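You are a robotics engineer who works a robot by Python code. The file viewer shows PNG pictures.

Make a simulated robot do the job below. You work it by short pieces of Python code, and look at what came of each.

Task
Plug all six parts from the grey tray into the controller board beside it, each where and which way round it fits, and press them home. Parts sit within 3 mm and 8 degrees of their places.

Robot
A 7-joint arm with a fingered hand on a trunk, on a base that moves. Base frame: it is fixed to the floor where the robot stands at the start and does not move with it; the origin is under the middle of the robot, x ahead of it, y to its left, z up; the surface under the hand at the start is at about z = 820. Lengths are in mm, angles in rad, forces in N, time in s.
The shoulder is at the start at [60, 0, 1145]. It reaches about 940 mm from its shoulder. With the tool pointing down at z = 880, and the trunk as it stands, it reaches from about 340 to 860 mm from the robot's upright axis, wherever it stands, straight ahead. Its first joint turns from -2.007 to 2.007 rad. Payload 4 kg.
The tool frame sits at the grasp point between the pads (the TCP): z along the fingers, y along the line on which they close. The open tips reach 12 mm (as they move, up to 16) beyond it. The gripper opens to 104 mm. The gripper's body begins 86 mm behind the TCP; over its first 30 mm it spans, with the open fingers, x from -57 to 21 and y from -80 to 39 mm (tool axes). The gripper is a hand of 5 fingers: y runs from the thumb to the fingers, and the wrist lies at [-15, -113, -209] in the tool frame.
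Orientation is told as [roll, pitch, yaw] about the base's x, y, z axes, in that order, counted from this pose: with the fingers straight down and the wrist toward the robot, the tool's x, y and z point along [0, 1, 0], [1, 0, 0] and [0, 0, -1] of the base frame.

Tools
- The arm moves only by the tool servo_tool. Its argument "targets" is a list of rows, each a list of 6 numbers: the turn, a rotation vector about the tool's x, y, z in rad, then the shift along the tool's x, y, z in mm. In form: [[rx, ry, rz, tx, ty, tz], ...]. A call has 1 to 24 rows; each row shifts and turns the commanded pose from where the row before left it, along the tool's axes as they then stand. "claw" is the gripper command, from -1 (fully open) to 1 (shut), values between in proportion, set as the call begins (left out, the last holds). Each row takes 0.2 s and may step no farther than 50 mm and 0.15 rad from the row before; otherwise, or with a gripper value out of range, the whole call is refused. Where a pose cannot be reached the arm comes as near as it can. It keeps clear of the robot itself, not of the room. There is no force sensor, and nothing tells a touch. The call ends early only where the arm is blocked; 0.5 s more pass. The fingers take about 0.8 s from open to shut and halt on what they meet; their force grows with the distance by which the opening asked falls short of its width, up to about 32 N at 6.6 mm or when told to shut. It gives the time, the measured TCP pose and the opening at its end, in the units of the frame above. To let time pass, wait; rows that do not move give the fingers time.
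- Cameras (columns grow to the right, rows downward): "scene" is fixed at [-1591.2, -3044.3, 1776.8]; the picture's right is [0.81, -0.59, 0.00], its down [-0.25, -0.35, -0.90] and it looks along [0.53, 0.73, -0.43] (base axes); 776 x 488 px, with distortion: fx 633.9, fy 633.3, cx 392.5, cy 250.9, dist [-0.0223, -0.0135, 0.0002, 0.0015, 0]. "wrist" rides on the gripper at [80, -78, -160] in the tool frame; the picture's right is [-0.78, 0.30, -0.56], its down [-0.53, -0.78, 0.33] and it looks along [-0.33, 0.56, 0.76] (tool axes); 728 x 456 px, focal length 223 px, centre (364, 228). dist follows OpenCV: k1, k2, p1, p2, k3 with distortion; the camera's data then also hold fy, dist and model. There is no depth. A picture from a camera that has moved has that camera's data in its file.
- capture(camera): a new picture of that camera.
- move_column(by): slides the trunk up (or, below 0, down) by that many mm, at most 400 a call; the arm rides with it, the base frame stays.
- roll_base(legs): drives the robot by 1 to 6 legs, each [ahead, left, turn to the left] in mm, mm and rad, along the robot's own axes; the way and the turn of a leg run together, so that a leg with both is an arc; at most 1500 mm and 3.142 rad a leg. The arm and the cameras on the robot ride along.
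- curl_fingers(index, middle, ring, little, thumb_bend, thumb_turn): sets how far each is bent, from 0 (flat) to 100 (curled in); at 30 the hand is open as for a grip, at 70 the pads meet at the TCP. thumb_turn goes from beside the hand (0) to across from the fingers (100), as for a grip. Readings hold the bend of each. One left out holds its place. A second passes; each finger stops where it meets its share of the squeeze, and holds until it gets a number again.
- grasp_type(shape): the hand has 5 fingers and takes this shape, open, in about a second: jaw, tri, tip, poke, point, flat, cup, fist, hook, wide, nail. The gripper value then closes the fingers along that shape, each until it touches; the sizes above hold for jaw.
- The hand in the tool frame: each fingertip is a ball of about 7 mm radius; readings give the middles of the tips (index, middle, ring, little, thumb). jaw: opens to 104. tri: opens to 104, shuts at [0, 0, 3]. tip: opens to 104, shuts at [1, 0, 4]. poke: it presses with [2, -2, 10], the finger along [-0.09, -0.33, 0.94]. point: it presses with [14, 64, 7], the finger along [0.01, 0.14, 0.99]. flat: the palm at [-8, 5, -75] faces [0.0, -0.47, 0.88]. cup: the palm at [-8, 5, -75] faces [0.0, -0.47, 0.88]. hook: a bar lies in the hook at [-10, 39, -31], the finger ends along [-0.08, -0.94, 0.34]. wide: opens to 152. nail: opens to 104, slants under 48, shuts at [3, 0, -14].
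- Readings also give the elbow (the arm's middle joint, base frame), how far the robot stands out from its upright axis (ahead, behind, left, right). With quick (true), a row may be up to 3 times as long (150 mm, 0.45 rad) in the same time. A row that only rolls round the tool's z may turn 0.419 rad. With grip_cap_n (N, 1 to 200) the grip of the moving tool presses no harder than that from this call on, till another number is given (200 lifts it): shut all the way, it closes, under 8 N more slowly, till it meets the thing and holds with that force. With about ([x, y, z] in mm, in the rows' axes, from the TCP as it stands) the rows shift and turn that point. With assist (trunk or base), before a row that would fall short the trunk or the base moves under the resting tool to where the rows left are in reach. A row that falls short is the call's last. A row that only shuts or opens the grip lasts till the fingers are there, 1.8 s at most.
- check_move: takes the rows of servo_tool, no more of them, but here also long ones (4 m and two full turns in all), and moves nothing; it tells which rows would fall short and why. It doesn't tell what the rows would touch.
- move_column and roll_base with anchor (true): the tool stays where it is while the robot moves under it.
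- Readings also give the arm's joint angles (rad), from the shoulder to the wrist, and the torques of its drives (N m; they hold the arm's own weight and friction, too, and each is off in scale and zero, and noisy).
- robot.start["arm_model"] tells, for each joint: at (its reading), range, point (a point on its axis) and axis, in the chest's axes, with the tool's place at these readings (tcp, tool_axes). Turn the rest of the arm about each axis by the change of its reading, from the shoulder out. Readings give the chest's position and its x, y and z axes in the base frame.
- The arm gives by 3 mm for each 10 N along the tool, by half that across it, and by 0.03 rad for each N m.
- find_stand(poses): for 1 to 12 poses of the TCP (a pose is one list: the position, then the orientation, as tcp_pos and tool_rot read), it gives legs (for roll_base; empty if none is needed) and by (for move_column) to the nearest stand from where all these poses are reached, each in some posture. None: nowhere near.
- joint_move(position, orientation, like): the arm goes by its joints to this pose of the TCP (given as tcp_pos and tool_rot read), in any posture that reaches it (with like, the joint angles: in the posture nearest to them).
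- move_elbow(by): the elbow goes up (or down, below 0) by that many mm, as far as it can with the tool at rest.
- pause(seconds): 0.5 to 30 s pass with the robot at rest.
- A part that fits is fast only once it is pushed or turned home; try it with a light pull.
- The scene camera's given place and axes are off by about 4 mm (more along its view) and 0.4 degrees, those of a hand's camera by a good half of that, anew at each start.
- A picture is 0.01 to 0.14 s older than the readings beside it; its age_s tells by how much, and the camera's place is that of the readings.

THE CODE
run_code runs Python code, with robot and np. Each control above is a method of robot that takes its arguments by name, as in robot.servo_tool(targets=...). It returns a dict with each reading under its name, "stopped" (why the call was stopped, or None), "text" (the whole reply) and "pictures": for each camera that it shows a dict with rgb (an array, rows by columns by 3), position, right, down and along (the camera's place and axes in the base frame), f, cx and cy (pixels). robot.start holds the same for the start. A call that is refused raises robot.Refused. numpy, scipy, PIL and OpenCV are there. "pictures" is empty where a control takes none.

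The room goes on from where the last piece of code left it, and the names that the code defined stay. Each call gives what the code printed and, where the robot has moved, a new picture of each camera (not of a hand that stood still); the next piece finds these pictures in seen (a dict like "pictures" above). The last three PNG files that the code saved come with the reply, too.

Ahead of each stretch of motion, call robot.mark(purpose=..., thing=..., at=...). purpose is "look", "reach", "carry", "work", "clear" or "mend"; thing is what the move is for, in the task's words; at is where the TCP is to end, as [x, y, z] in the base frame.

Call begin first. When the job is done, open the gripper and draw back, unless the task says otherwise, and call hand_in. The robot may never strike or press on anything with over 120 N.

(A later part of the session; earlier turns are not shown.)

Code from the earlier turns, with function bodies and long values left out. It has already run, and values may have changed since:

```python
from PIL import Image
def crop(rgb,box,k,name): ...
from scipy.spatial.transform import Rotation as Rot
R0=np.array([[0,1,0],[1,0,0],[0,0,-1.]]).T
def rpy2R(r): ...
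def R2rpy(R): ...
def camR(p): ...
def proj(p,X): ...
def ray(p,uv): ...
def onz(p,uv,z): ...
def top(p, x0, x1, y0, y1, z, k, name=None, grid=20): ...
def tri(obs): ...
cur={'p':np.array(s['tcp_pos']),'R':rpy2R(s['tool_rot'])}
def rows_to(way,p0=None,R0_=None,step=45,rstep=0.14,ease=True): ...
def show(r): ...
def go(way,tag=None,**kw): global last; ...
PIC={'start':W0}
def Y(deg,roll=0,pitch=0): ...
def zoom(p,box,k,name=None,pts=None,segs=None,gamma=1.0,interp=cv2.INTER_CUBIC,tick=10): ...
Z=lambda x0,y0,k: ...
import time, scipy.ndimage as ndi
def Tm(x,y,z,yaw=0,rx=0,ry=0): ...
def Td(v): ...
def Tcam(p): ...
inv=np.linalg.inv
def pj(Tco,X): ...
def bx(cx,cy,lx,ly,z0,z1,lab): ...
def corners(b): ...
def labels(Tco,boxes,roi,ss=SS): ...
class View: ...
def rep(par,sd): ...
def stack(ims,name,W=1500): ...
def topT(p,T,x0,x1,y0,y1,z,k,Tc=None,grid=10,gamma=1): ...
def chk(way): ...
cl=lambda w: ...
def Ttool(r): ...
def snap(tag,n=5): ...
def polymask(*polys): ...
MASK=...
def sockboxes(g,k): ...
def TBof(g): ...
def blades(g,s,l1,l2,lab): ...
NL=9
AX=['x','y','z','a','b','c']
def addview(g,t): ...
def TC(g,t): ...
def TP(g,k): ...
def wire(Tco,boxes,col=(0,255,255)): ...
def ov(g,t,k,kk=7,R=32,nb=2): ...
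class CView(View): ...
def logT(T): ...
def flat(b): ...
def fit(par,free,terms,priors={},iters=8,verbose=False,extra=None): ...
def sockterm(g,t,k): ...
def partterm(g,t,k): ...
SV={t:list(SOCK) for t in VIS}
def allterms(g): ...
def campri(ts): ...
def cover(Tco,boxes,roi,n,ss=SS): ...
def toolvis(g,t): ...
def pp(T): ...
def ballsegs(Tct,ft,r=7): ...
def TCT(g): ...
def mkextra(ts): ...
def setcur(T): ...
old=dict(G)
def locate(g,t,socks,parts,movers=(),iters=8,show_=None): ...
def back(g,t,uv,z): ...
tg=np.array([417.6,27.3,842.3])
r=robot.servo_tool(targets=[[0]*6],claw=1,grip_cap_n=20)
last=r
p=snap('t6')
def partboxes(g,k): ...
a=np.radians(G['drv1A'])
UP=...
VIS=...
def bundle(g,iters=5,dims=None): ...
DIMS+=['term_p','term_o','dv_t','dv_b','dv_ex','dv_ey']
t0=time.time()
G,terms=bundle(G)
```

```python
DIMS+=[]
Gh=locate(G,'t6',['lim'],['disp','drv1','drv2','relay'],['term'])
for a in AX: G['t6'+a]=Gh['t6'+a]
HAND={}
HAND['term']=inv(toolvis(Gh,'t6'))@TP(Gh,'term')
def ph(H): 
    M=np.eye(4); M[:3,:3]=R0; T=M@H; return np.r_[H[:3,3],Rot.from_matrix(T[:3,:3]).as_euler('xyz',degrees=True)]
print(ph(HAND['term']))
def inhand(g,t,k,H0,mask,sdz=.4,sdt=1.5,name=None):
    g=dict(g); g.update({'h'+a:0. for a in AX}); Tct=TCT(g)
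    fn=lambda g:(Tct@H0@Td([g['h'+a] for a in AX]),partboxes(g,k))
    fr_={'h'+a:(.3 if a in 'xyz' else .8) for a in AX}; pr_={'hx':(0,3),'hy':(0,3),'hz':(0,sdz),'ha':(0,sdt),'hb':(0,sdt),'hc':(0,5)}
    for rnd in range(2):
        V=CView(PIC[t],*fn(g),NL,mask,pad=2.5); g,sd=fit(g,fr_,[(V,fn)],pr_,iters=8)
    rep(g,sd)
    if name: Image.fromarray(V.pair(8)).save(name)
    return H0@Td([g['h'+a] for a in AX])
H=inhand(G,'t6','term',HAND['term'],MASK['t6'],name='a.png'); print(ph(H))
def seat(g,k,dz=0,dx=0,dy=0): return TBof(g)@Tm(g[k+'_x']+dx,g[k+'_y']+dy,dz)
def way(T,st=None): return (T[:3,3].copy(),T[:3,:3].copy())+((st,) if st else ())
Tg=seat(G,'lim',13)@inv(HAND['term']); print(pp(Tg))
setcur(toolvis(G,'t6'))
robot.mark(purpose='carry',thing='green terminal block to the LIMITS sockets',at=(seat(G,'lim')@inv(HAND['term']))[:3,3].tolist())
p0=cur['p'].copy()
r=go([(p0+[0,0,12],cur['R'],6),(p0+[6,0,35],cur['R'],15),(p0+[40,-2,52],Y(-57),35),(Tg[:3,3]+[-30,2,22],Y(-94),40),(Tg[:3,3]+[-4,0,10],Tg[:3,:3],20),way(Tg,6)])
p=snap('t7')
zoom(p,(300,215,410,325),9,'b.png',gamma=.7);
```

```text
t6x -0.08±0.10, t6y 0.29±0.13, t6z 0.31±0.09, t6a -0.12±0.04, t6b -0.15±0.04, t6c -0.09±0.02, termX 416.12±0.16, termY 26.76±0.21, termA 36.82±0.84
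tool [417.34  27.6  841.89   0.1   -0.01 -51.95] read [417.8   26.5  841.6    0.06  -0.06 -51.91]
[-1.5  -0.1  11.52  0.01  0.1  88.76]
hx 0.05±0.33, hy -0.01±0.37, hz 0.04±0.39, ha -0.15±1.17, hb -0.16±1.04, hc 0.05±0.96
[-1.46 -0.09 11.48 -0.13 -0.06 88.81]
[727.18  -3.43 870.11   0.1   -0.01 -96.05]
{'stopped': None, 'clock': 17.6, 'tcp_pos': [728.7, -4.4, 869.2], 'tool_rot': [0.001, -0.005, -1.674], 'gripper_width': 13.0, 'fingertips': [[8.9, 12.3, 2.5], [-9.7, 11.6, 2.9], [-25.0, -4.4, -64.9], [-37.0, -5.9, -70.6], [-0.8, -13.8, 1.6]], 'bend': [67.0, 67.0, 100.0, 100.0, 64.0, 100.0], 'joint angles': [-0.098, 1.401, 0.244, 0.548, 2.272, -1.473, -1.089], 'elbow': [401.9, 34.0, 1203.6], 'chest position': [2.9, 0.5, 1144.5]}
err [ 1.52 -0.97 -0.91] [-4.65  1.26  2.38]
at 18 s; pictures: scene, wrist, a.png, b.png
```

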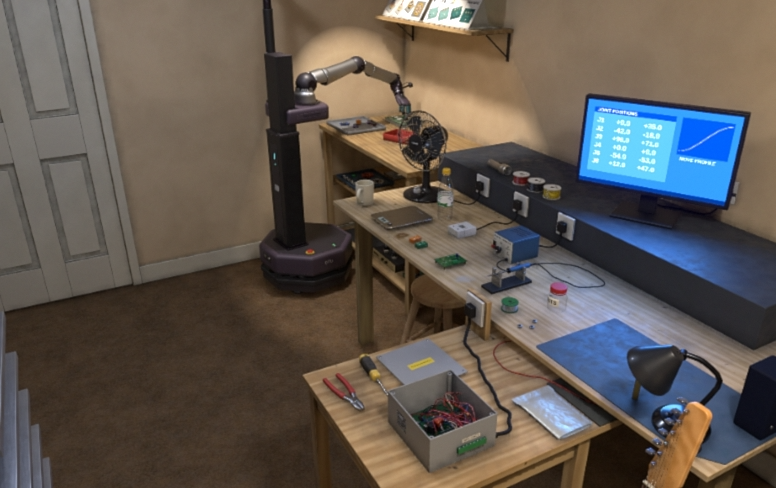

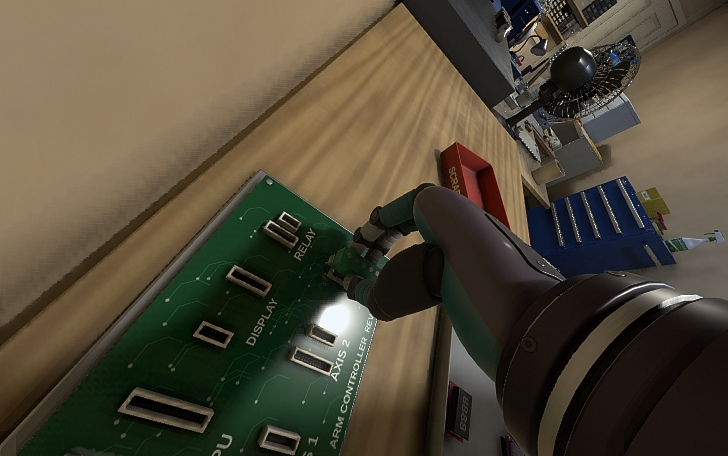

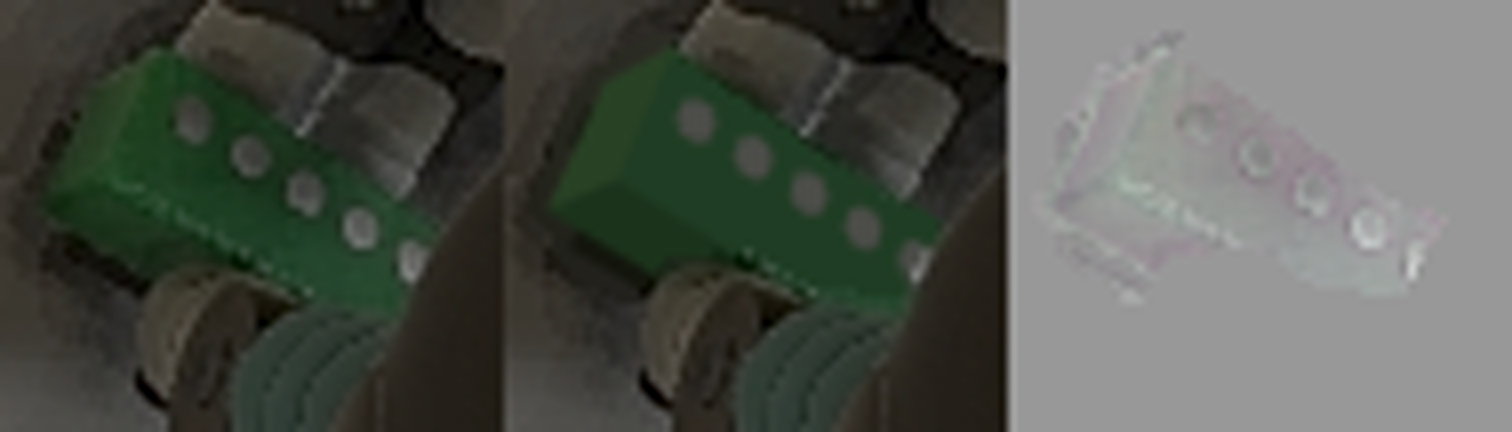

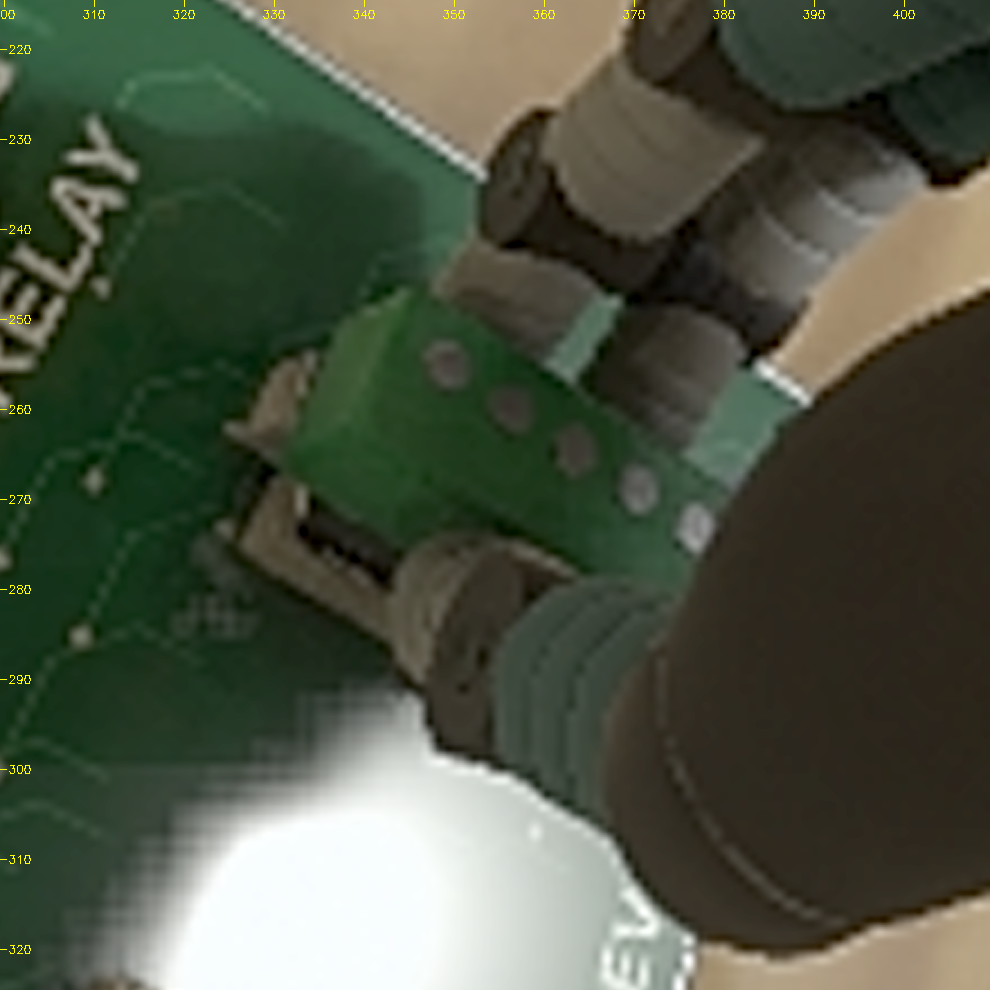

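```python
MASK['t7']=MASK['t6']|polymask([(300,295),(375,290),(375,345),(335,347),(305,335)])
G=locate(G,'t7',['cpu','disp','relay','ax1','ax2'],[],show_='a.png')
VIS['t7']=[]; SV['t7']=['cpu','disp','relay','ax1','ax2']
G,terms=bundle(G,4)
Gh=locate(G,'t6',['lim'],['disp','drv1','drv2','relay'],['term'])
HAND['term']=inv(toolvis(Gh,'t6'))@TP(Gh,'term'); print(ph(HAND['term']))
H=inhand(G,'t7','term',HAND['term'],MASK['t6']|polymask([(322,262),(334,252),(333,259),(329,266),(332,270),(345,280),(345,292),(322,275)]),name='b.png'); print(ph(H))
def pe(T): return np.r_[T[:3,3],Rot.from_matrix(T[:3,:3]).as_euler('xyz',degrees=True)]
print('tool',pp(toolvis(G,'t7')))
for h in(HAND['term'],H): print('part in socket frame',pe(inv(seat(G,'lim'))@toolvis(G,'t7')@h))
```

```text
t7x 0.44±0.20, t7y 0.23±0.17, t7z -0.21±0.05, t7a 0.07±0.05, t7b 0.04±0.06, t7c -0.05±0.02
tool [728.97  -3.44 869.53  -0.04  -0.06 -95.94] read [728.7   -4.4  869.2    0.06  -0.29 -95.91]
0 53158 0.93 | 1 53034 0.47 | 2 53017 0.2 | 3 53038 0.35 | mx -0.26±0.26, my 1.67±0.36, mz 1.56±0.78, ma -0.21±0.07, mb 0.11±0.05, mc 0.06±0.08, bx 766.00±0.37, by 58.19±0.54, bz 845.50±0.75, byaw -7.38±0.10, tz 830.43±0.74, drv2X 438.80±0.37, drv2Y 114.80±0.51, drv2A -82.87±0.13, termX 416.32±0.34, termY 26.33±0.55, termA 38.05±0.30, dispX 549.24±0.34, dispY 84.10±0.45, dispA -13.78±0.15, drv1X 561.05±0.40, drv1Y 145.38±0.45, drv1A -36.61±0.15, relayX 492.42±0.41, relayY 159.65±0.48, relayA -44.13±0.15, cpuX 424.23±0.48, cpuY 212.73±0.54, cpuA -24.40±0.13, termoX 495.28±0.35, termoY 79.49±0.48, termoA 37.98±0.25, sw 9.00±0.02, st 1.64±0.02, sh 7.27±0.05, term_L 41.11±0.18, term_W 16.38±0.10, term_H 15.41±0.13, bh 6.89±0.23, bw 4.83±0.18, pt 1.64±0.06, dp_L 31.94±0.10, dp_W 45.69±0.09, dp_l 23.03±0.11, dp_w 39.73±0.10, dp_h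 8.85±0.13, dv_L 35.80±0.10, dv_W 26.89±0.08, dv_l 21.84±0.07, dv_w 17.61±0.04, dv_h 13.90±0.07, rl_L 28.64±0.05, rl_W 20.50±0.06, rl_H 23.75±0.11, cp_L 57.76±0.12, cp_W 35.97±0.10, cp_l 27.84±0.10, cp_w 21.72±0.09, cp_h 8.28±0.19, cp_o 5.78±0.07, cpu_x 34.94±0.07, cpu_y 68.91±0.03, cpu_s 28.09±0.03, cpu_l1 56.34±0.17, cpu_l2 42.20±0.05, disp_x 37.97±0.07, disp_y -3.26±0.04, disp_s 38.08±0.04, disp_l1 20.13±0.07, disp_l2 30.08±0.09, relay_x 37.99±0.09, relay_y -73.45±0.08, relay_s 14.10±0.06, relay_l1 28.20±0.14, relay_l2 18.19±0.15, ax1_x -32.25±0.08, ax1_y 63.89±0.05, ax1_s 19.07±0.03, ax1_l1 34.42±0.14, ax1_l2 24.04±0.09, ax2_x -32.23±0.07, ax2_y -1.30±0.05, ax2_s 19.06±0.04, ax2_l1 34.25±0.09, ax2_l2 24.13±0.14, lim_x -32.14±0.11, lim_y -66.42±0.08, lim_s 10.53±0.05, lim_l1 32.20±0.19, lim_l2 42.20±0.17, term_p 7.56±0.06, term_o -2.08±0.09, dv_t 1.57±0.03, dv_b 3.52±0.26, dv_ex 14.98±0.11, dv_ey 8.73±0.10
t6x -0.23±0.10, t6y 0.32±0.14, t6z 0.32±0.09, t6a -0.12±0.05, t6b -0.16±0.04, t6c -0.09±0.02, termX 415.98±0.16, termY 26.84±0.21, termA 36.74±0.84
tool [417.24  27.62 841.91   0.11  -0.03 -51.94] read [417.8   26.5  841.6    0.06  -0.06 -51.91]
[-1.5  -0.18 11.47  0.03  0.11 88.69]
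hx 0.46±0.36, hy 0.18±0.35, hz 0.02±0.39, ha 0.53±1.15, hb -0.32±1.07, hc -0.51±1.05
[-1.03 -0.34 11.45  0.56 -0.21 88.18]
tool [728.78  -3.85 869.38  -0.    -0.15 -95.91]
part in socket frame [ 1.71  0.22 12.42 -0.13  0.11  0.15]
part in socket frame [ 2.16  0.39 12.44  0.41 -0.21 -0.35]
at 18 s; pictures: b.png
```

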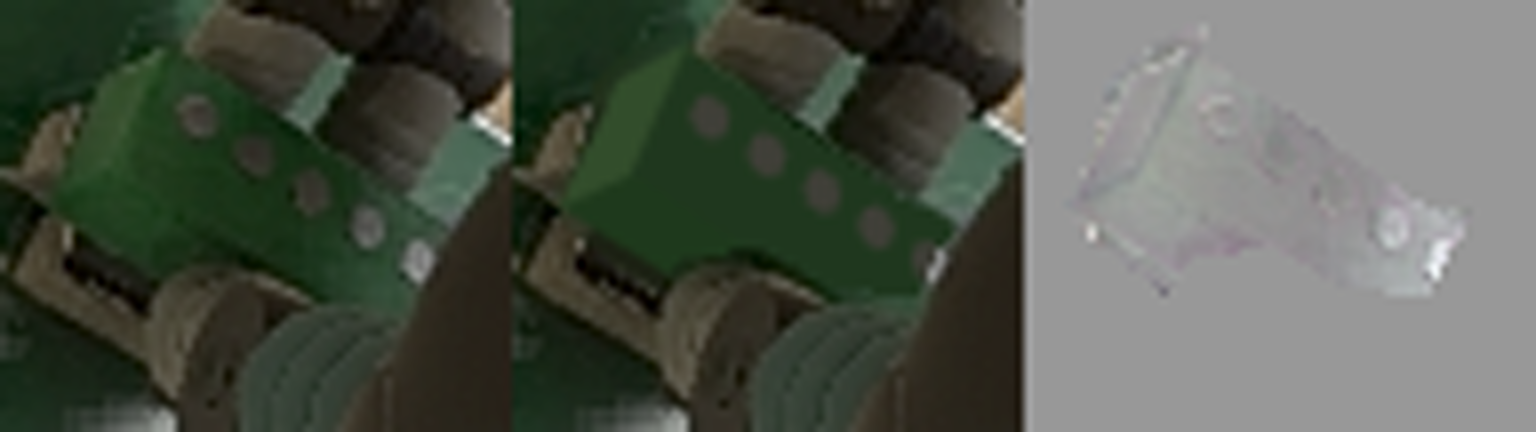

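```python
HAND['term']=H
def goto_part(g,t,k,sock,H,dz,dx=0,dy=0,st=4,**kw):
    setcur(toolvis(g,t)); Tg=seat(g,sock,dz,dx,dy)@inv(H); return go([way(Tg,st)],**kw)
def where(t,sock,H,socks,mask):
    global G
    MASK[t]=mask; G=locate(G,t,socks,[])
    e=pe(inv(seat(G,sock))@toolvis(G,t)@H); print('part in socket frame',e); return e
r=goto_part(G,'t7','term','lim',H,8.2,dx=0.1)
snap('t8'); where('t8','lim',H,SV['t7'],MASK['t7'])
def ovh(t,k,H,sock,box=(315,235,395,305),kk=9):
    return [zoom(PIC[t],box,kk,gamma=.55),zoom(PIC[t],box,kk,gamma=.55,segs=wire(TCT(G)@H,partboxes(G,k)[:1]+partboxes(G,k)[1:3]*(k=='term')+partboxes(G,k)[-2:]*(k!='term'))+wire(inv(TC(G,t))@TBof(G),[bx(G[sock+'_x'],G[sock+'_y']+sg*G[sock+'_s']/2,G[sock+l],G['sw'],0,0,0) for sg,l in((1,'_l1'),(-1,'_l2'))],(255,0,255)))]
stack(ovh('t8','term',H,'lim'),'a.png')
```

```text
{'stopped': None, 'clock': 19.0, 'tcp_pos': [724.3, -4.6, 865.3], 'tool_rot': [0.002, -0.005, -1.674], 'gripper_width': 12.7, 'fingertips': [[8.9, 12.3, 2.5], [-9.7, 11.6, 2.9], [-25.0, -4.4, -64.9], [-37.0, -5.9, -70.6], [-0.8, -13.8, 1.6]], 'bend': [67.0, 67.0, 100.0, 100.0, 64.0, 100.0], 'joint angles': [-0.096, 1.398, 0.244, 0.571, 2.271, -1.459, -1.075], 'elbow': [402.5, 33.1, 1206.4], 'chest position': [2.8, 0.5, 1144.5]}
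err [-2.44 -0.7   0.16] [ 4.05 -6.33 -6.1 ]
t8x -0.07±0.18, t8y -0.61±0.14, t8z -0.40±0.04, t8a -0.06±0.04, t8b -0.04±0.06, t8c 0.07±0.01
tool [726.22  -3.71 864.59   0.04  -0.18 -95.88] read [724.3   -4.6  865.3    0.11  -0.29 -95.91]
part in socket frame [-0.39  0.2   7.65  0.38 -0.25 -0.32]
at 19 s; pictures: scene, wrist, a.png
```

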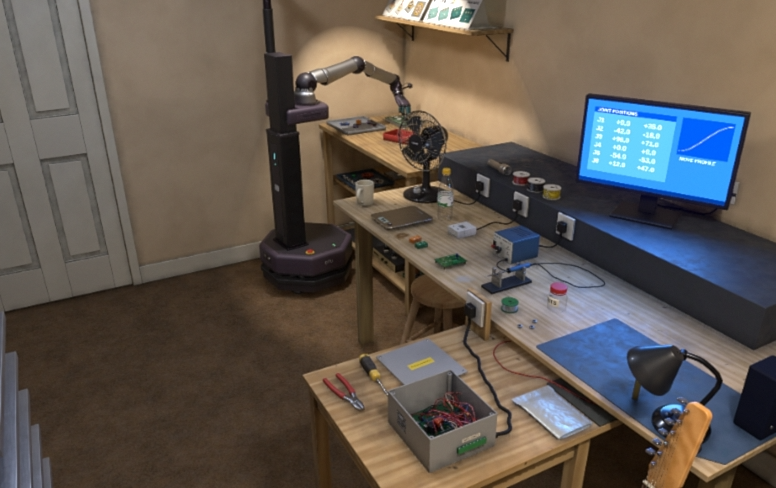

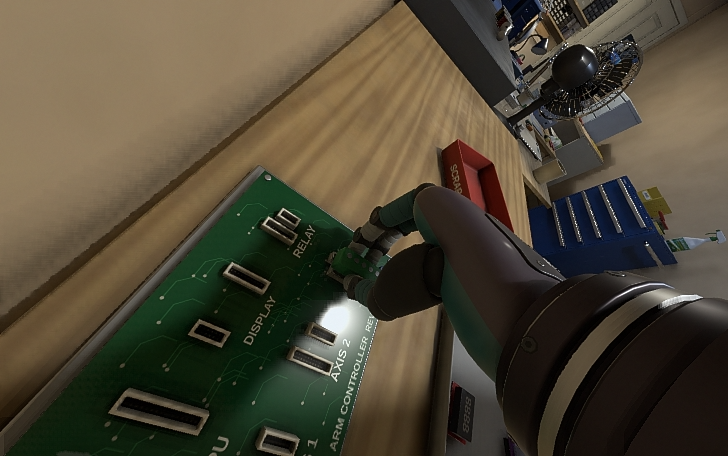

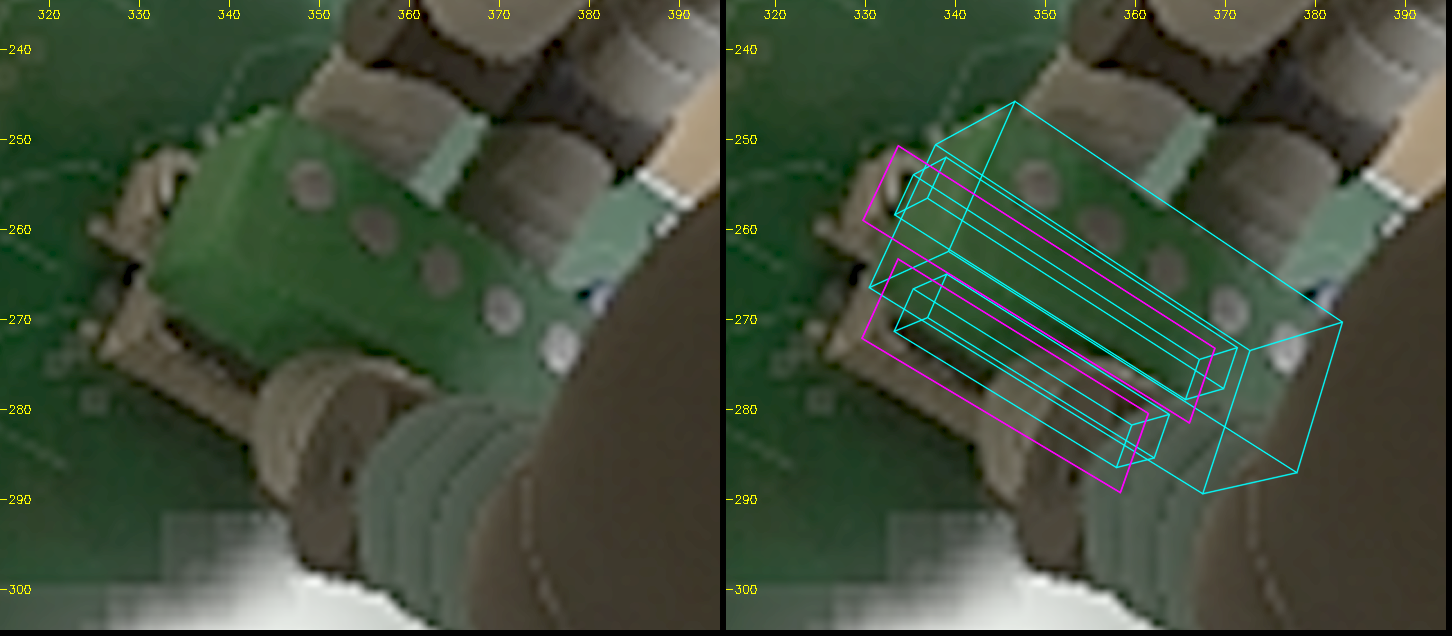

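```python
def shift(d,st=2.5,**kw):   # d in board axes
    v=TBof(G)[:3,:3]@np.array(d,float); return go([(cur['p']+v,cur['R'],st)],**kw)
setcur(toolvis(G,'t8'))
robot.mark(purpose='work',thing='press the terminal block into the LIMITS sockets',at=(seat(G,'lim')@inv(H))[:3,3].tolist())
print(last['joint torques'])
r=shift([0.4,-0.15,-5.0],st=2); print(r['joint torques'])
snap('t9'); where('t9','lim',H,SV['t7'],MASK['t7'])
H2=inhand(G,'t9','term',H,MASK['t6']|polymask([(322,262),(334,252),(333,259),(329,266),(332,270),(345,280),(345,292),(322,275)]),sdz=1.5); print(ph(H),ph(H2))
stack(ovh('t9','term',H,'lim'),'a.png')
```

```text
[0.06, -34.74, 0.77, -5.97, -0.81, -0.47, 0.1]
{'stopped': None, 'clock': 19.9, 'tcp_pos': [725.1, -5.3, 861.2], 'tool_rot': [0.003, -0.005, -1.674], 'gripper_width': 12.7, 'fingertips': [[8.9, 12.3, 2.5], [-9.7, 11.6, 2.9], [-25.0, -4.4, -64.9], [-37.0, -5.9, -70.6], [-0.8, -13.8, 1.6]], 'bend': [67.0, 67.0, 100.0, 100.0, 64.0, 100.0], 'joint angles': [-0.096, 1.403, 0.246, 0.567, 2.267, -1.456, -1.072], 'elbow': [402.7, 32.6, 1202.9], 'chest position': [2.4, 0.5, 1144.6]}
err [-1.49 -1.39  1.61] [-2.04 -2.11 -0.55]
[-0.2, -29.14, 1.16, -4.78, -0.36, -0.36, 0.0]
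t9x 0.53±0.18, t9y 0.00±0.14, t9z -0.58±0.04, t9a -0.15±0.04, t9b -0.06±0.06, t9c -0.03±0.01
tool [726.18  -4.62 861.79   0.14  -0.18 -95.89] read [725.1   -5.3  861.2    0.17  -0.29 -95.91]
part in socket frame [-0.29 -0.7   4.84  0.38 -0.35 -0.33]
hx 0.05±0.57, hy 0.08±0.66, hz 0.35±1.16, ha 0.24±1.17, hb -0.32±1.05, hc -0.06±1.15
[-1.03 -0.34 11.45  0.56 -0.21 88.18] [-0.99 -0.41 11.1   0.8  -0.53 88.12]
at 20 s; pictures: scene, wrist, a.png
```

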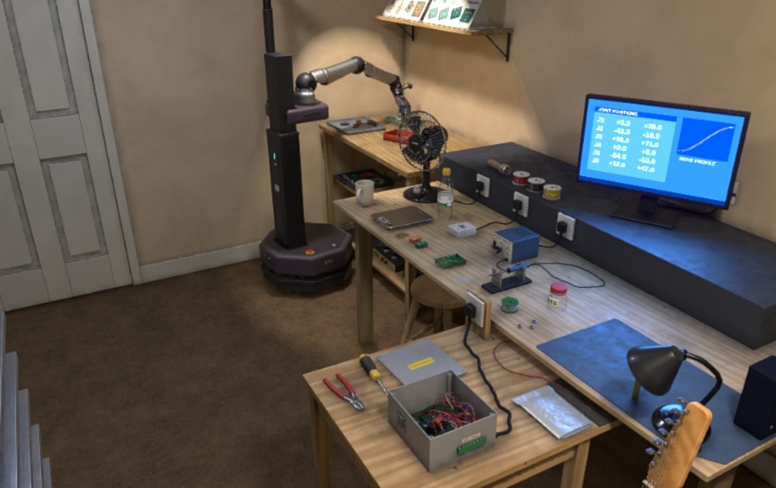

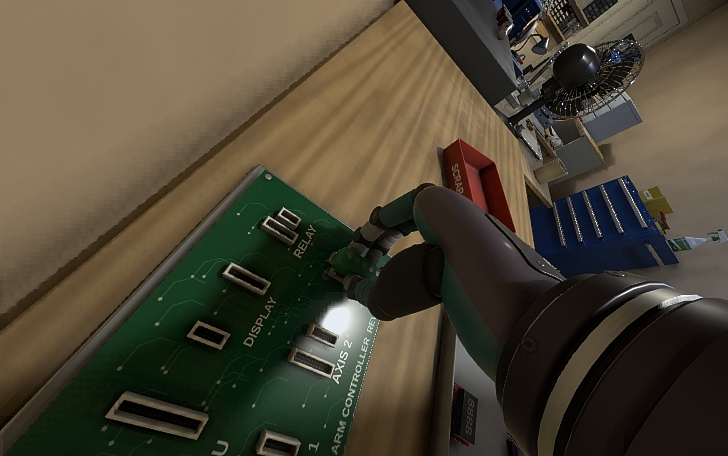

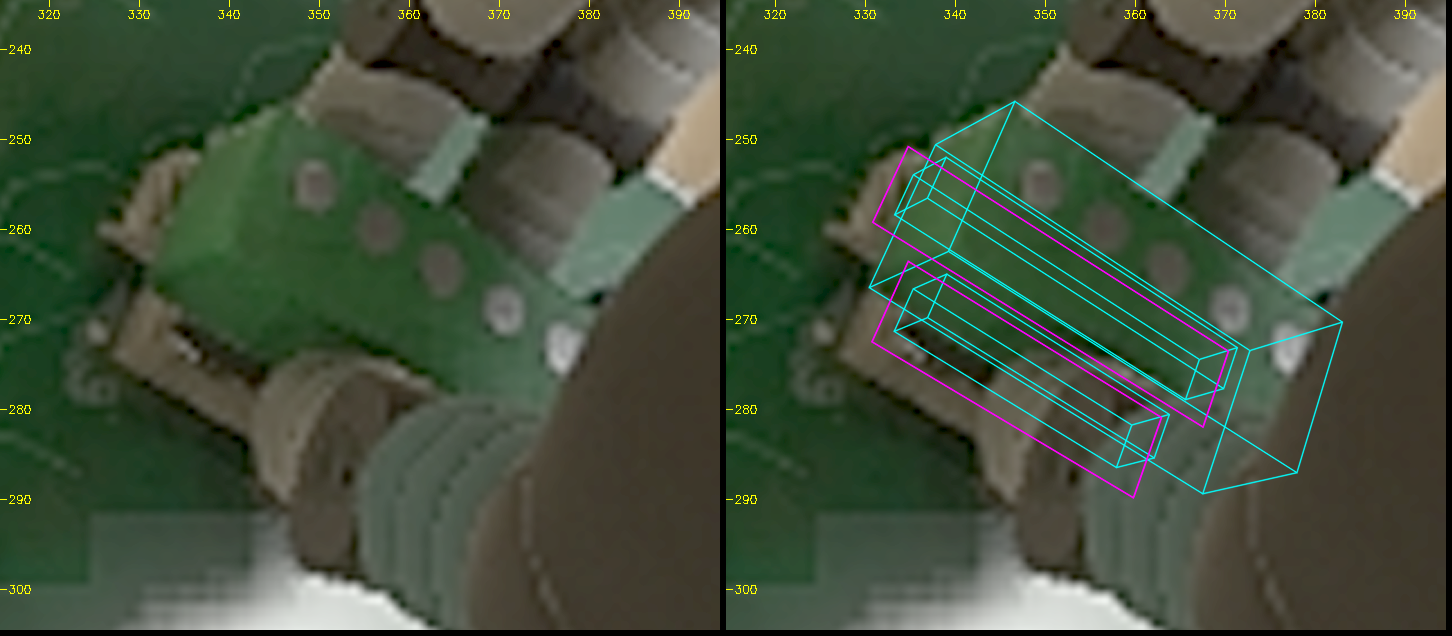

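```python
r=shift([0,0,-5.0],st=1.7,grip_cap_n=28); print(r['joint torques'])
snap('t10'); where('t10','lim',H,SV['t7'],MASK['t7'])
mk=MASK['t6']|polymask([(322,262),(334,252),(333,259),(329,266),(332,270),(345,280),(345,292),(322,275)])
H2=inhand(G,'t10','term',H,mk,sdz=1.5); print(ph(H),ph(H2)); print(pe(inv(seat(G,'lim'))@toolvis(G,'t10')@H2))
stack(ovh('t10','term',H,'lim'),'a.png')
```

```text
{'stopped': None, 'clock': 20.8, 'tcp_pos': [725.1, -6.2, 861.0], 'tool_rot': [0.001, -0.008, -1.67], 'gripper_width': 12.6, 'fingertips': [[7.9, 11.2, 2.5], [-10.4, 11.3, 2.9], [-25.0, -4.4, -64.9], [-37.0, -5.9, -70.6], [-0.8, -13.8, 1.6]], 'bend': [67.0, 68.0, 100.0, 100.0, 64.0, 100.0], 'joint angles': [-0.098, 1.417, 0.246, 0.546, 2.265, -1.464, -1.082], 'elbow': [403.8, 31.1, 1198.2], 'chest position': [2.4, 1.8, 1144.5]}
err [-1.49 -2.29  6.41] [-4.82  0.18  3.44]
[-0.52, -23.78, 1.2, -3.22, 0.14, -0.14, -0.1]
t10x 0.93±0.18, t10y 0.17±0.14, t10z -1.03±0.04, t10a -0.06±0.04, t10b -0.09±0.06, t10c -0.03±0.01
tool [726.77  -4.59 860.62  -0.03  -0.38 -95.73] read [725.1   -6.2  861.     0.06  -0.46 -95.68]
part in socket frame [ 0.26 -0.64  3.68  0.18 -0.19 -0.16]
hx -0.84±0.56, hy -0.13±0.66, hz 0.85±1.14, ha 0.50±1.15, hb -0.77±1.06, hc -0.90±1.09
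[-1.03 -0.34 11.45  0.56 -0.21 88.18] [-1.88 -0.23 10.6   1.07 -0.97 87.27]
[-0.58 -0.78  4.52  0.69 -0.96 -1.07]
at 21 s; pictures: scene, wrist, a.png
```

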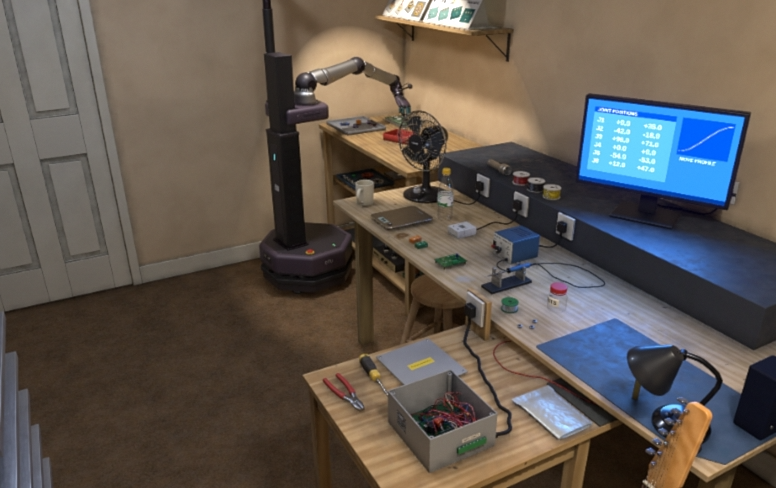

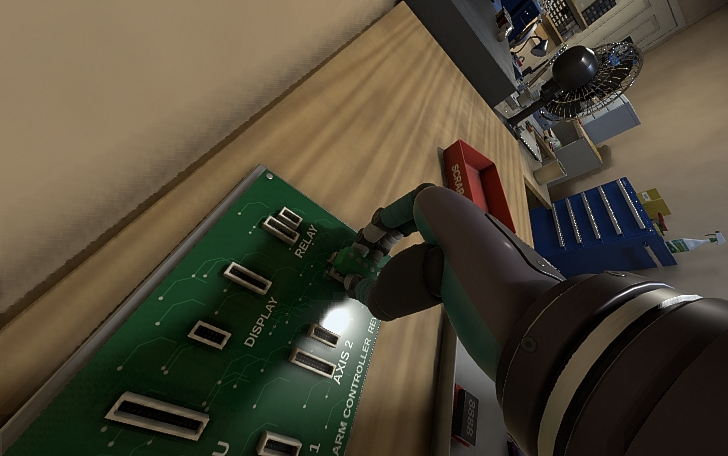

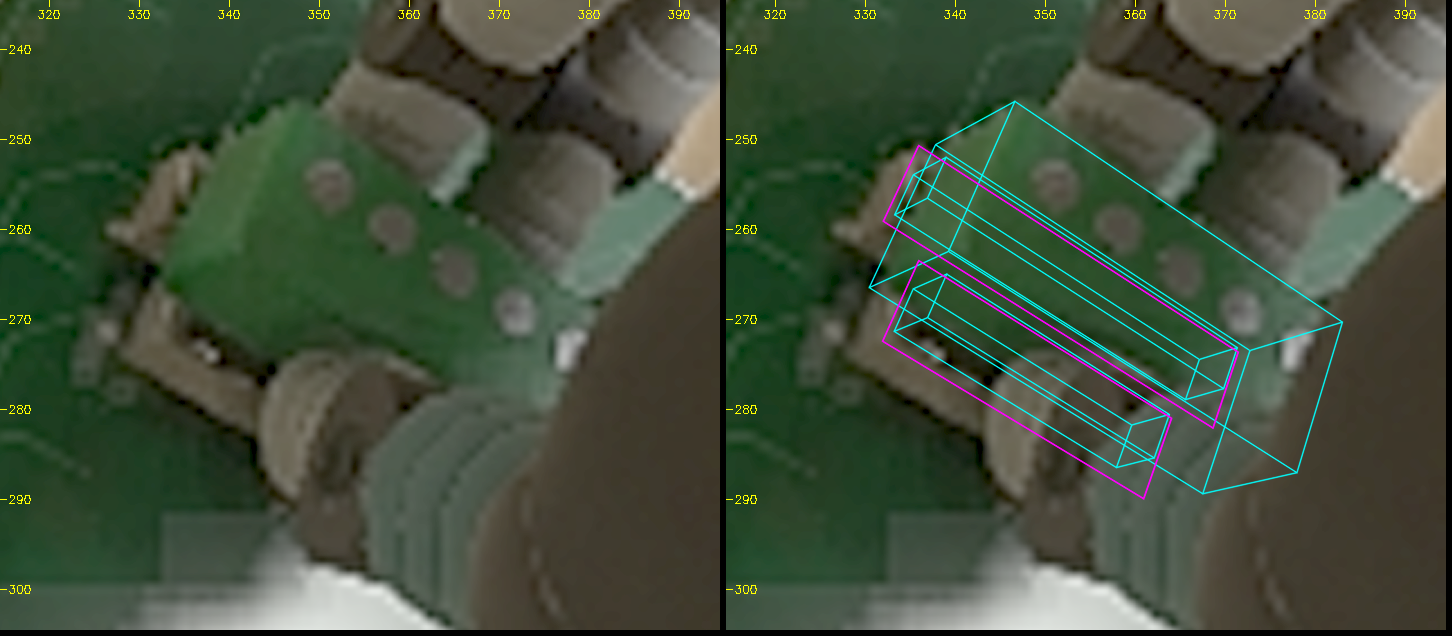

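```python
G.update(bdl=0.,bsd=0.)
def blades(g,s,l1,l2,lab): return [bx(0,s/2,l1+g['bdl'],g['bw'],-g['bh'],0,lab),bx(0,-s/2,l2+g['bdl'],g['bw'],-g['bh'],0,lab)]
ims=[]
for t,k in [('start','termo'),('t1','termo'),('t4','term'),('t5','term'),('start','drv1'),('t5','drv1'),('t5','relay'),('start','disp'),('t5','disp')]:
    Tco=inv(TC(G,t))@TP(G,k); B_=partboxes(G,k); bl=[b for b in B_ if b[2]==4]
    uv=np.concatenate([pj(Tco,corners(b)) for b in bl]); lo=uv.min(0)-6; hi=uv.max(0)+6; kk=int(480/(hi-lo).max())
    bot=[(np.array([b[0][0],b[0][1],b[0][2]]),np.array([b[1][0],b[1][1],b[0][2]]),0) for b in bl]
    ims.append(zoom(PIC[t],(*lo,*hi),kk,gamma=.55,pts=np.concatenate([pj(Tco,corners(b)) for b in bot])))
stack(ims,'a.png')
zoom(PIC['t7'],(100,310,350,456),6,'b.png',gamma=.55);
```

```text
at 21 s; pictures: a.png, b.png
```

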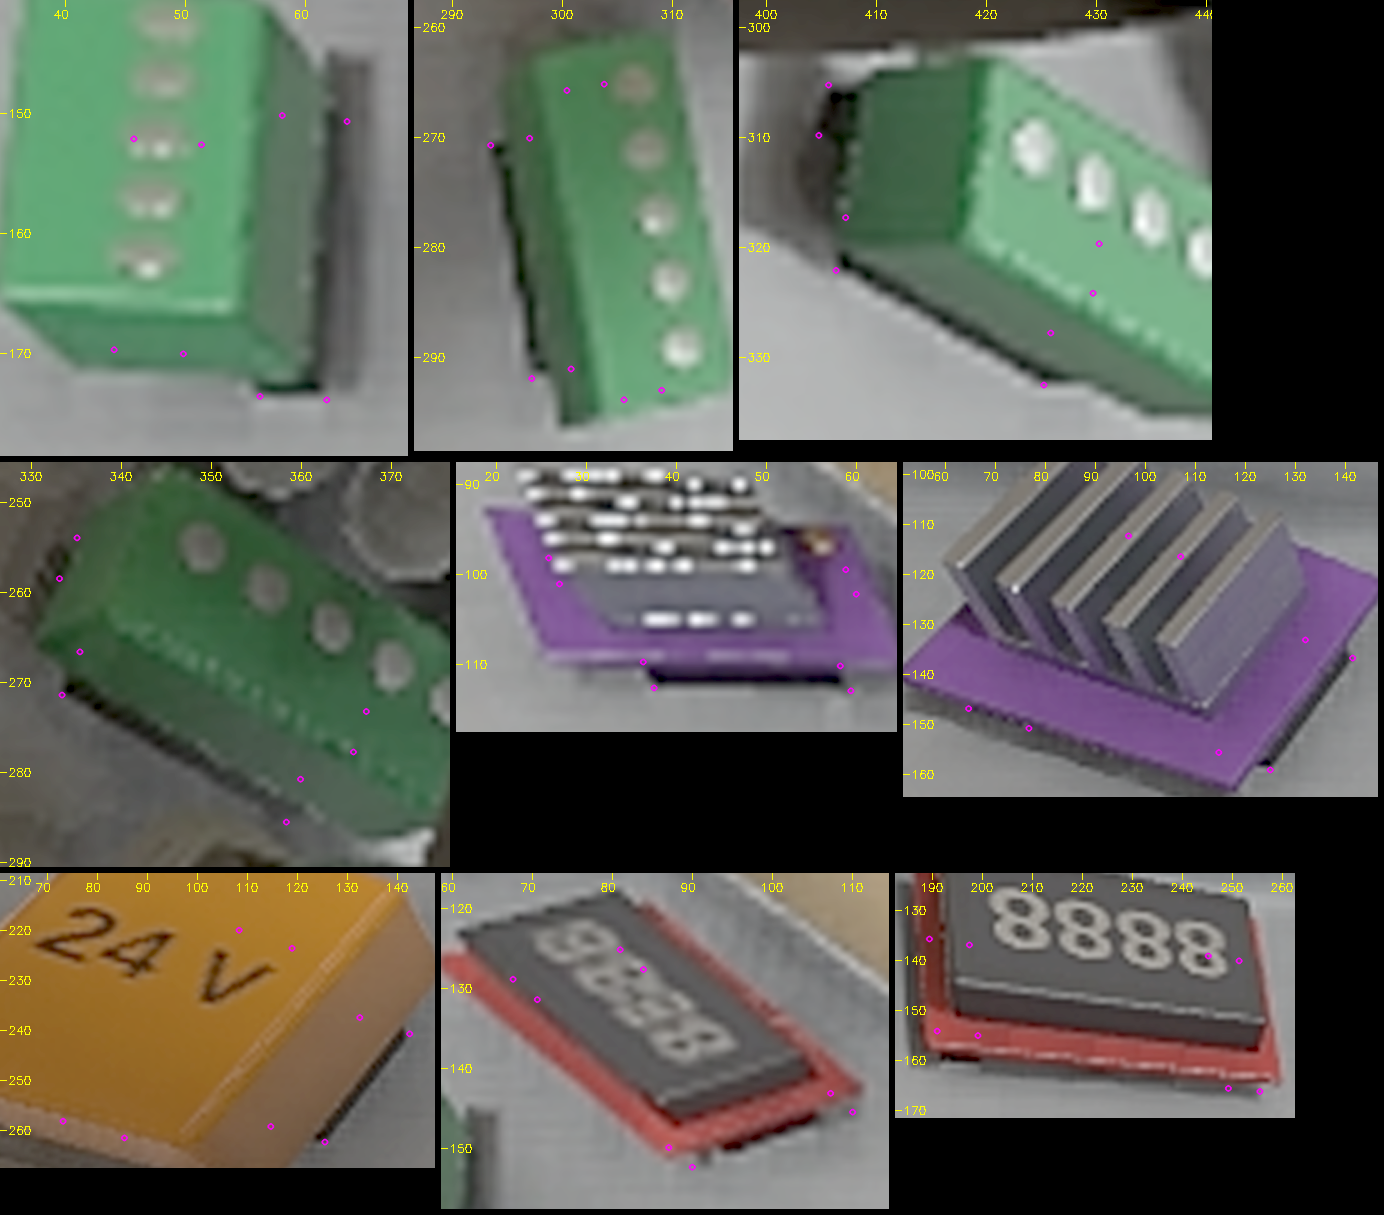

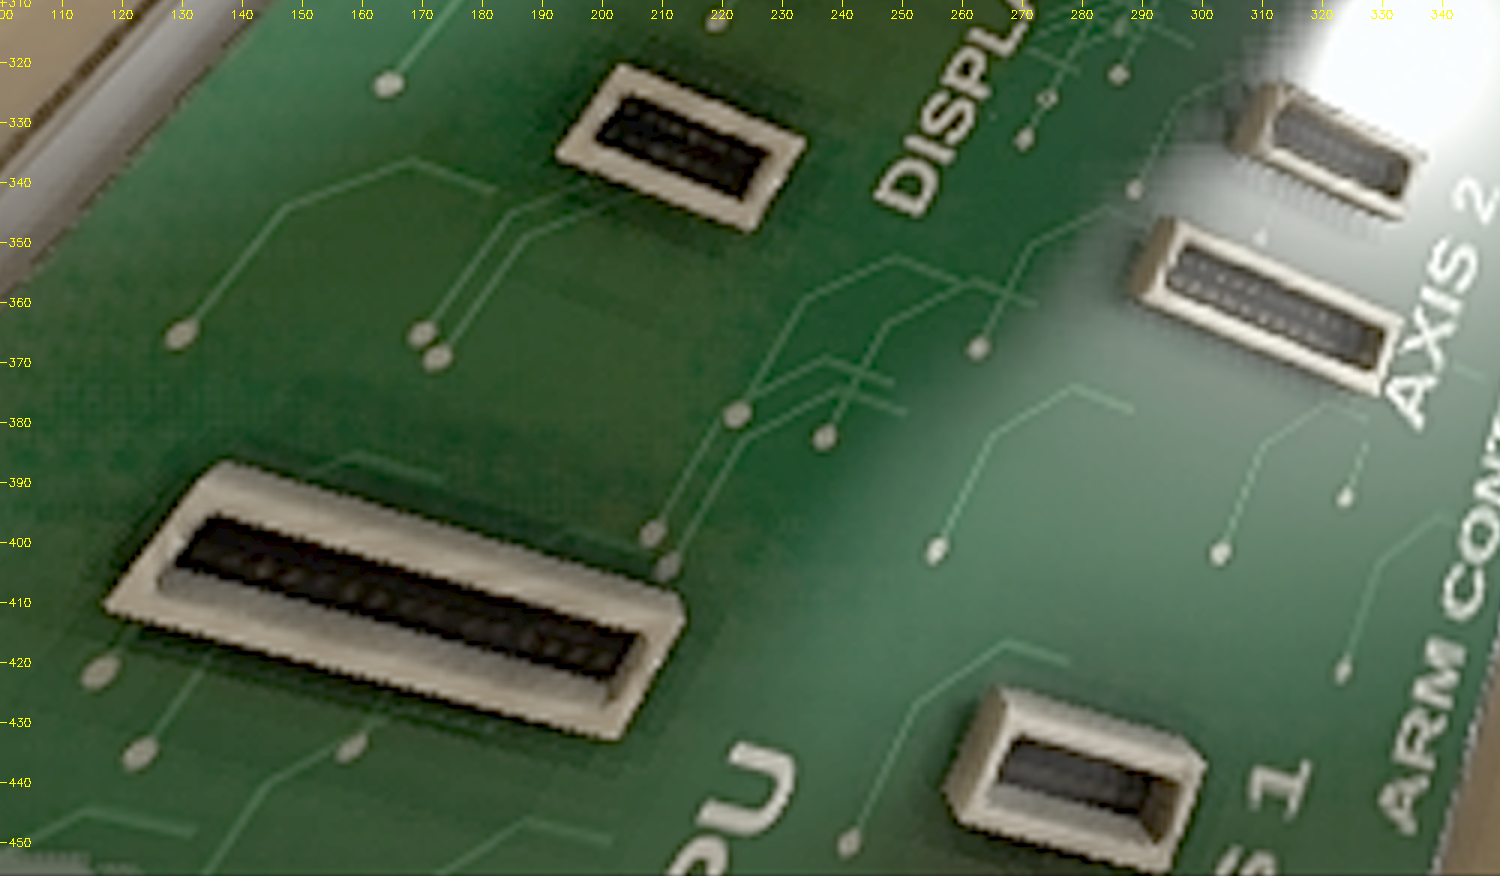

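```python
G['dispA']+=180
tm=[]
for t,k in [('start','termo'),('t1','termo'),('t4','term'),('t5','term'),('start','drv1'),('t5','drv1'),('t5','relay'),('start','disp'),('t5','disp')]:
    fn=(lambda t,k:lambda g:(inv(TC(g,t))@TP(g,k),partboxes(g,k)))(t,k)
    T,B_=fn(G); V=View(PIC[t],T,B_,NL,MASK.get(t),pad=4)
    near=ndi.distance_transform_edt(cover(T,B_,V.roi,NL)[...,4]<0.25)<=2.5
    m=V.m&near; V.m=m; V.y=V.I[m]; V.w=np.ones(m.sum(),np.float32); vv,uu=np.nonzero(m); V.uv=np.stack([uu/m.shape[1]-.5,vv/m.shape[0]-.5],1)
    if m.sum()>20: tm.append((V,fn))
for bh in(5,5.5,6,6.5,7,7.5,8):
    g,sd=fit({**G,'bh':bh,'bw':4.8+(7-bh)*1.0},{'bw':.3,'bdl':.3},tm,iters=8)
    print(bh,round(g['bw'],2),round(g['bdl'],2),[int(np.log1p(((V.A@V.col-V.y)**2).sum(1)/400).sum()) for V,fn in tm],int(sum(np.log1p(((V.A@V.col-V.y)**2).sum(1)/400).sum() for V,fn in tm)))
```

```text
5 6.16 0.2 [107, 30, 197, 83, 100, 144, 54, 65, 80] 864
5.5 5.82 0.08 [106, 30, 196, 81, 89, 133, 50, 61, 77] 827
6 5.48 0.48 [101, 31, 189, 80, 85, 119, 47, 59, 65] 779
6.5 5.1 0.1 [102, 29, 182, 78, 85, 112, 46, 59, 63] 760
7 4.73 -0.13 [102, 29, 172, 77, 101, 105, 47, 61, 65] 761
7.5 4.39 -0.01 [104, 29, 168, 75, 110, 105, 48, 65, 75] 781
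8 4.03 -0.0 [107, 29, 164, 73, 123, 113, 52, 70, 83] 818
at 21 s; pictures: none, as the robot has not moved
```

```python
G.update(bh=6.8,bw=4.9)
r=shift([0,0.3,-4.0],st=1.4,grip_cap_n=32); print(r['joint torques'])
snap('t11'); where('t11','lim',H,SV['t7'],MASK['t7'])
H3=inhand(G,'t11','term',H2,mk,sdz=1.5); print(ph(H),ph(H3)); print(pe(inv(seat(G,'lim'))@toolvis(G,'t11')@H3))
stack(ovh('t11','term',H3,'lim'),'a.png')
```

```text
{'stopped': None, 'clock': 21.8, 'tcp_pos': [726.7, -5.0, 856.0], 'tool_rot': [-0.003, -0.008, -1.669], 'gripper_width': 11.9, 'fingertips': [[5.6, 11.9, 4.2], [-12.4, 10.4, 2.9], [-25.0, -4.4, -64.9], [-37.0, -5.9, -70.6], [-0.8, -13.9, 1.5]], 'bend': [67.0, 67.0, 100.0, 100.0, 64.0, 100.0], 'joint angles': [-0.101, 1.431, 0.246, 0.531, 2.262, -1.464, -1.086], 'elbow': [405.0, 33.9, 1191.5], 'chest position': [2.6, 1.6, 1144.4]}
err [ 0.07 -1.38  5.41] [-4.41  4.15  4.42]
[-0.34, -23.76, 1.29, -2.48, 0.41, -0.18, 0.01]
t11x 0.09±0.17, t11y 0.24±0.13, t11z -1.24±0.04, t11a -0.10±0.04, t11b 0.04±0.05, t11c 0.01±0.01
tool [727.77  -4.54 856.49  -0.08  -0.45 -95.64] read [726.7   -5.   856.    -0.17  -0.46 -95.63]
part in socket frame [ 1.23 -0.49 -0.45  0.11 -0.14 -0.08]
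hx -0.51±0.63, hy -0.12±0.74, hz 0.27±1.19, ha 0.03±1.28, hb 0.43±1.17, hc 0.63±1.30
[-1.03 -0.34 11.45  0.56 -0.21 88.18] [-2.39 -0.12 10.34  1.09 -0.55 87.91]
[-0.12 -0.74  0.66  0.64 -0.48 -0.34]
at 22 s; pictures: scene, wrist, a.png
```

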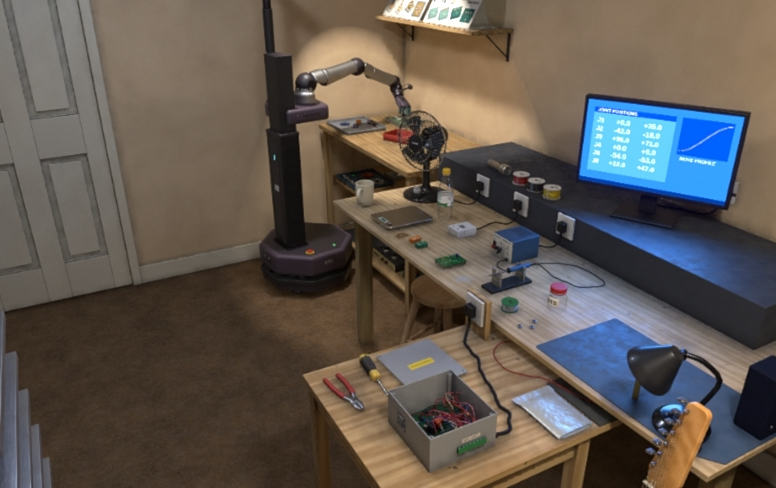

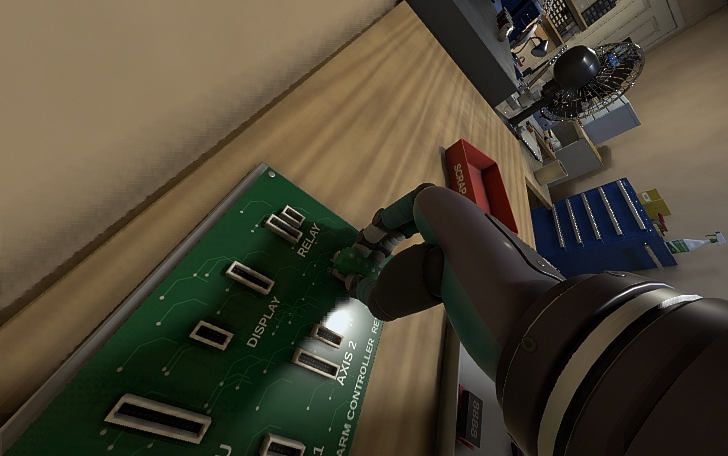

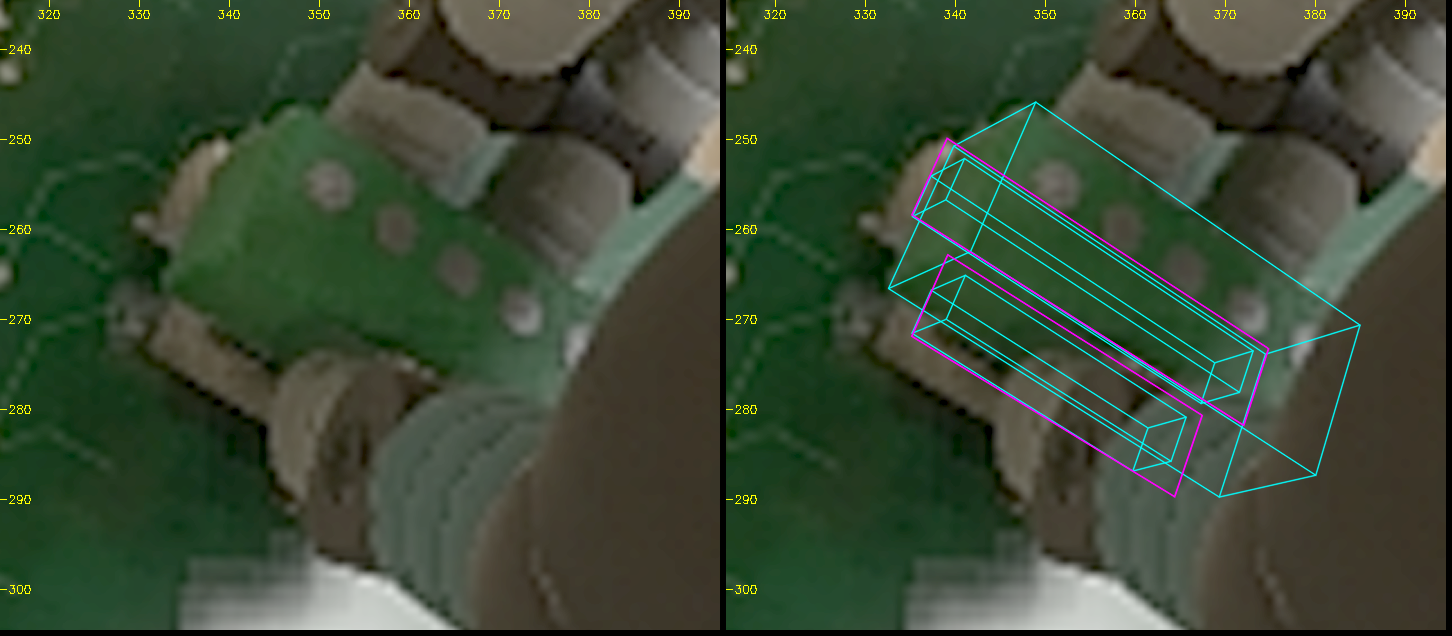

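```python
r=shift([0,0,-3.0],st=1.5); print(r['joint torques'])
snap('t12'); where('t12','lim',H3,SV['t7'],MASK['t7'])
H4=inhand(G,'t12','term',H3,mk,sdz=1.5); print(ph(H3),ph(H4)); print(pe(inv(seat(G,'lim'))@toolvis(G,'t12')@H4))
stack([zoom(PIC[t],(315,235,395,305),9,gamma=.55) for t in('t11','t12')],'a.png')
```

```text
{'stopped': None, 'clock': 22.3, 'tcp_pos': [726.0, -5.7, 856.3], 'tool_rot': [-0.001, -0.01, -1.669], 'gripper_width': 11.9, 'fingertips': [[5.6, 11.9, 4.2], [-12.4, 10.4, 2.9], [-25.0, -4.4, -64.9], [-37.0, -5.9, -70.6], [-0.8, -13.9, 1.5]], 'bend': [67.0, 67.0, 100.0, 100.0, 64.0, 100.0], 'joint angles': [-0.101, 1.433, 0.246, 0.529, 2.26, -1.464, -1.086], 'elbow': [404.4, 34.2, 1193.7], 'chest position': [2.2, 1.6, 1144.5]}
err [-0.63 -2.08  8.71] [-6.6   2.36  4.42]
[-0.53, -20.97, 1.55, -2.12, 0.56, 0.11, 0.01]
t12x 0.74±0.17, t12y -0.05±0.13, t12z 0.74±0.04, t12a -0.09±0.04, t12b 0.01±0.05, t12c 0.01±0.01
tool [727.58  -4.48 855.56  -0.09  -0.5  -95.64] read [726.    -5.7  856.3   -0.06  -0.57 -95.63]
part in socket frame [-0.32 -0.7  -0.28  0.58 -0.48 -0.35]
hx -0.35±0.62, hy 0.05±0.72, hz 0.07±1.18, ha -0.20±1.24, hb 0.13±1.15, hc -1.44±1.23
[-2.39 -0.12 10.34  1.09 -0.55 87.91] [-2.74 -0.18 10.27  0.9  -0.39 86.47]
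[-0.66 -0.65 -0.21  0.39 -0.33 -1.78]
at 22 s; pictures: scene, wrist, a.png
```

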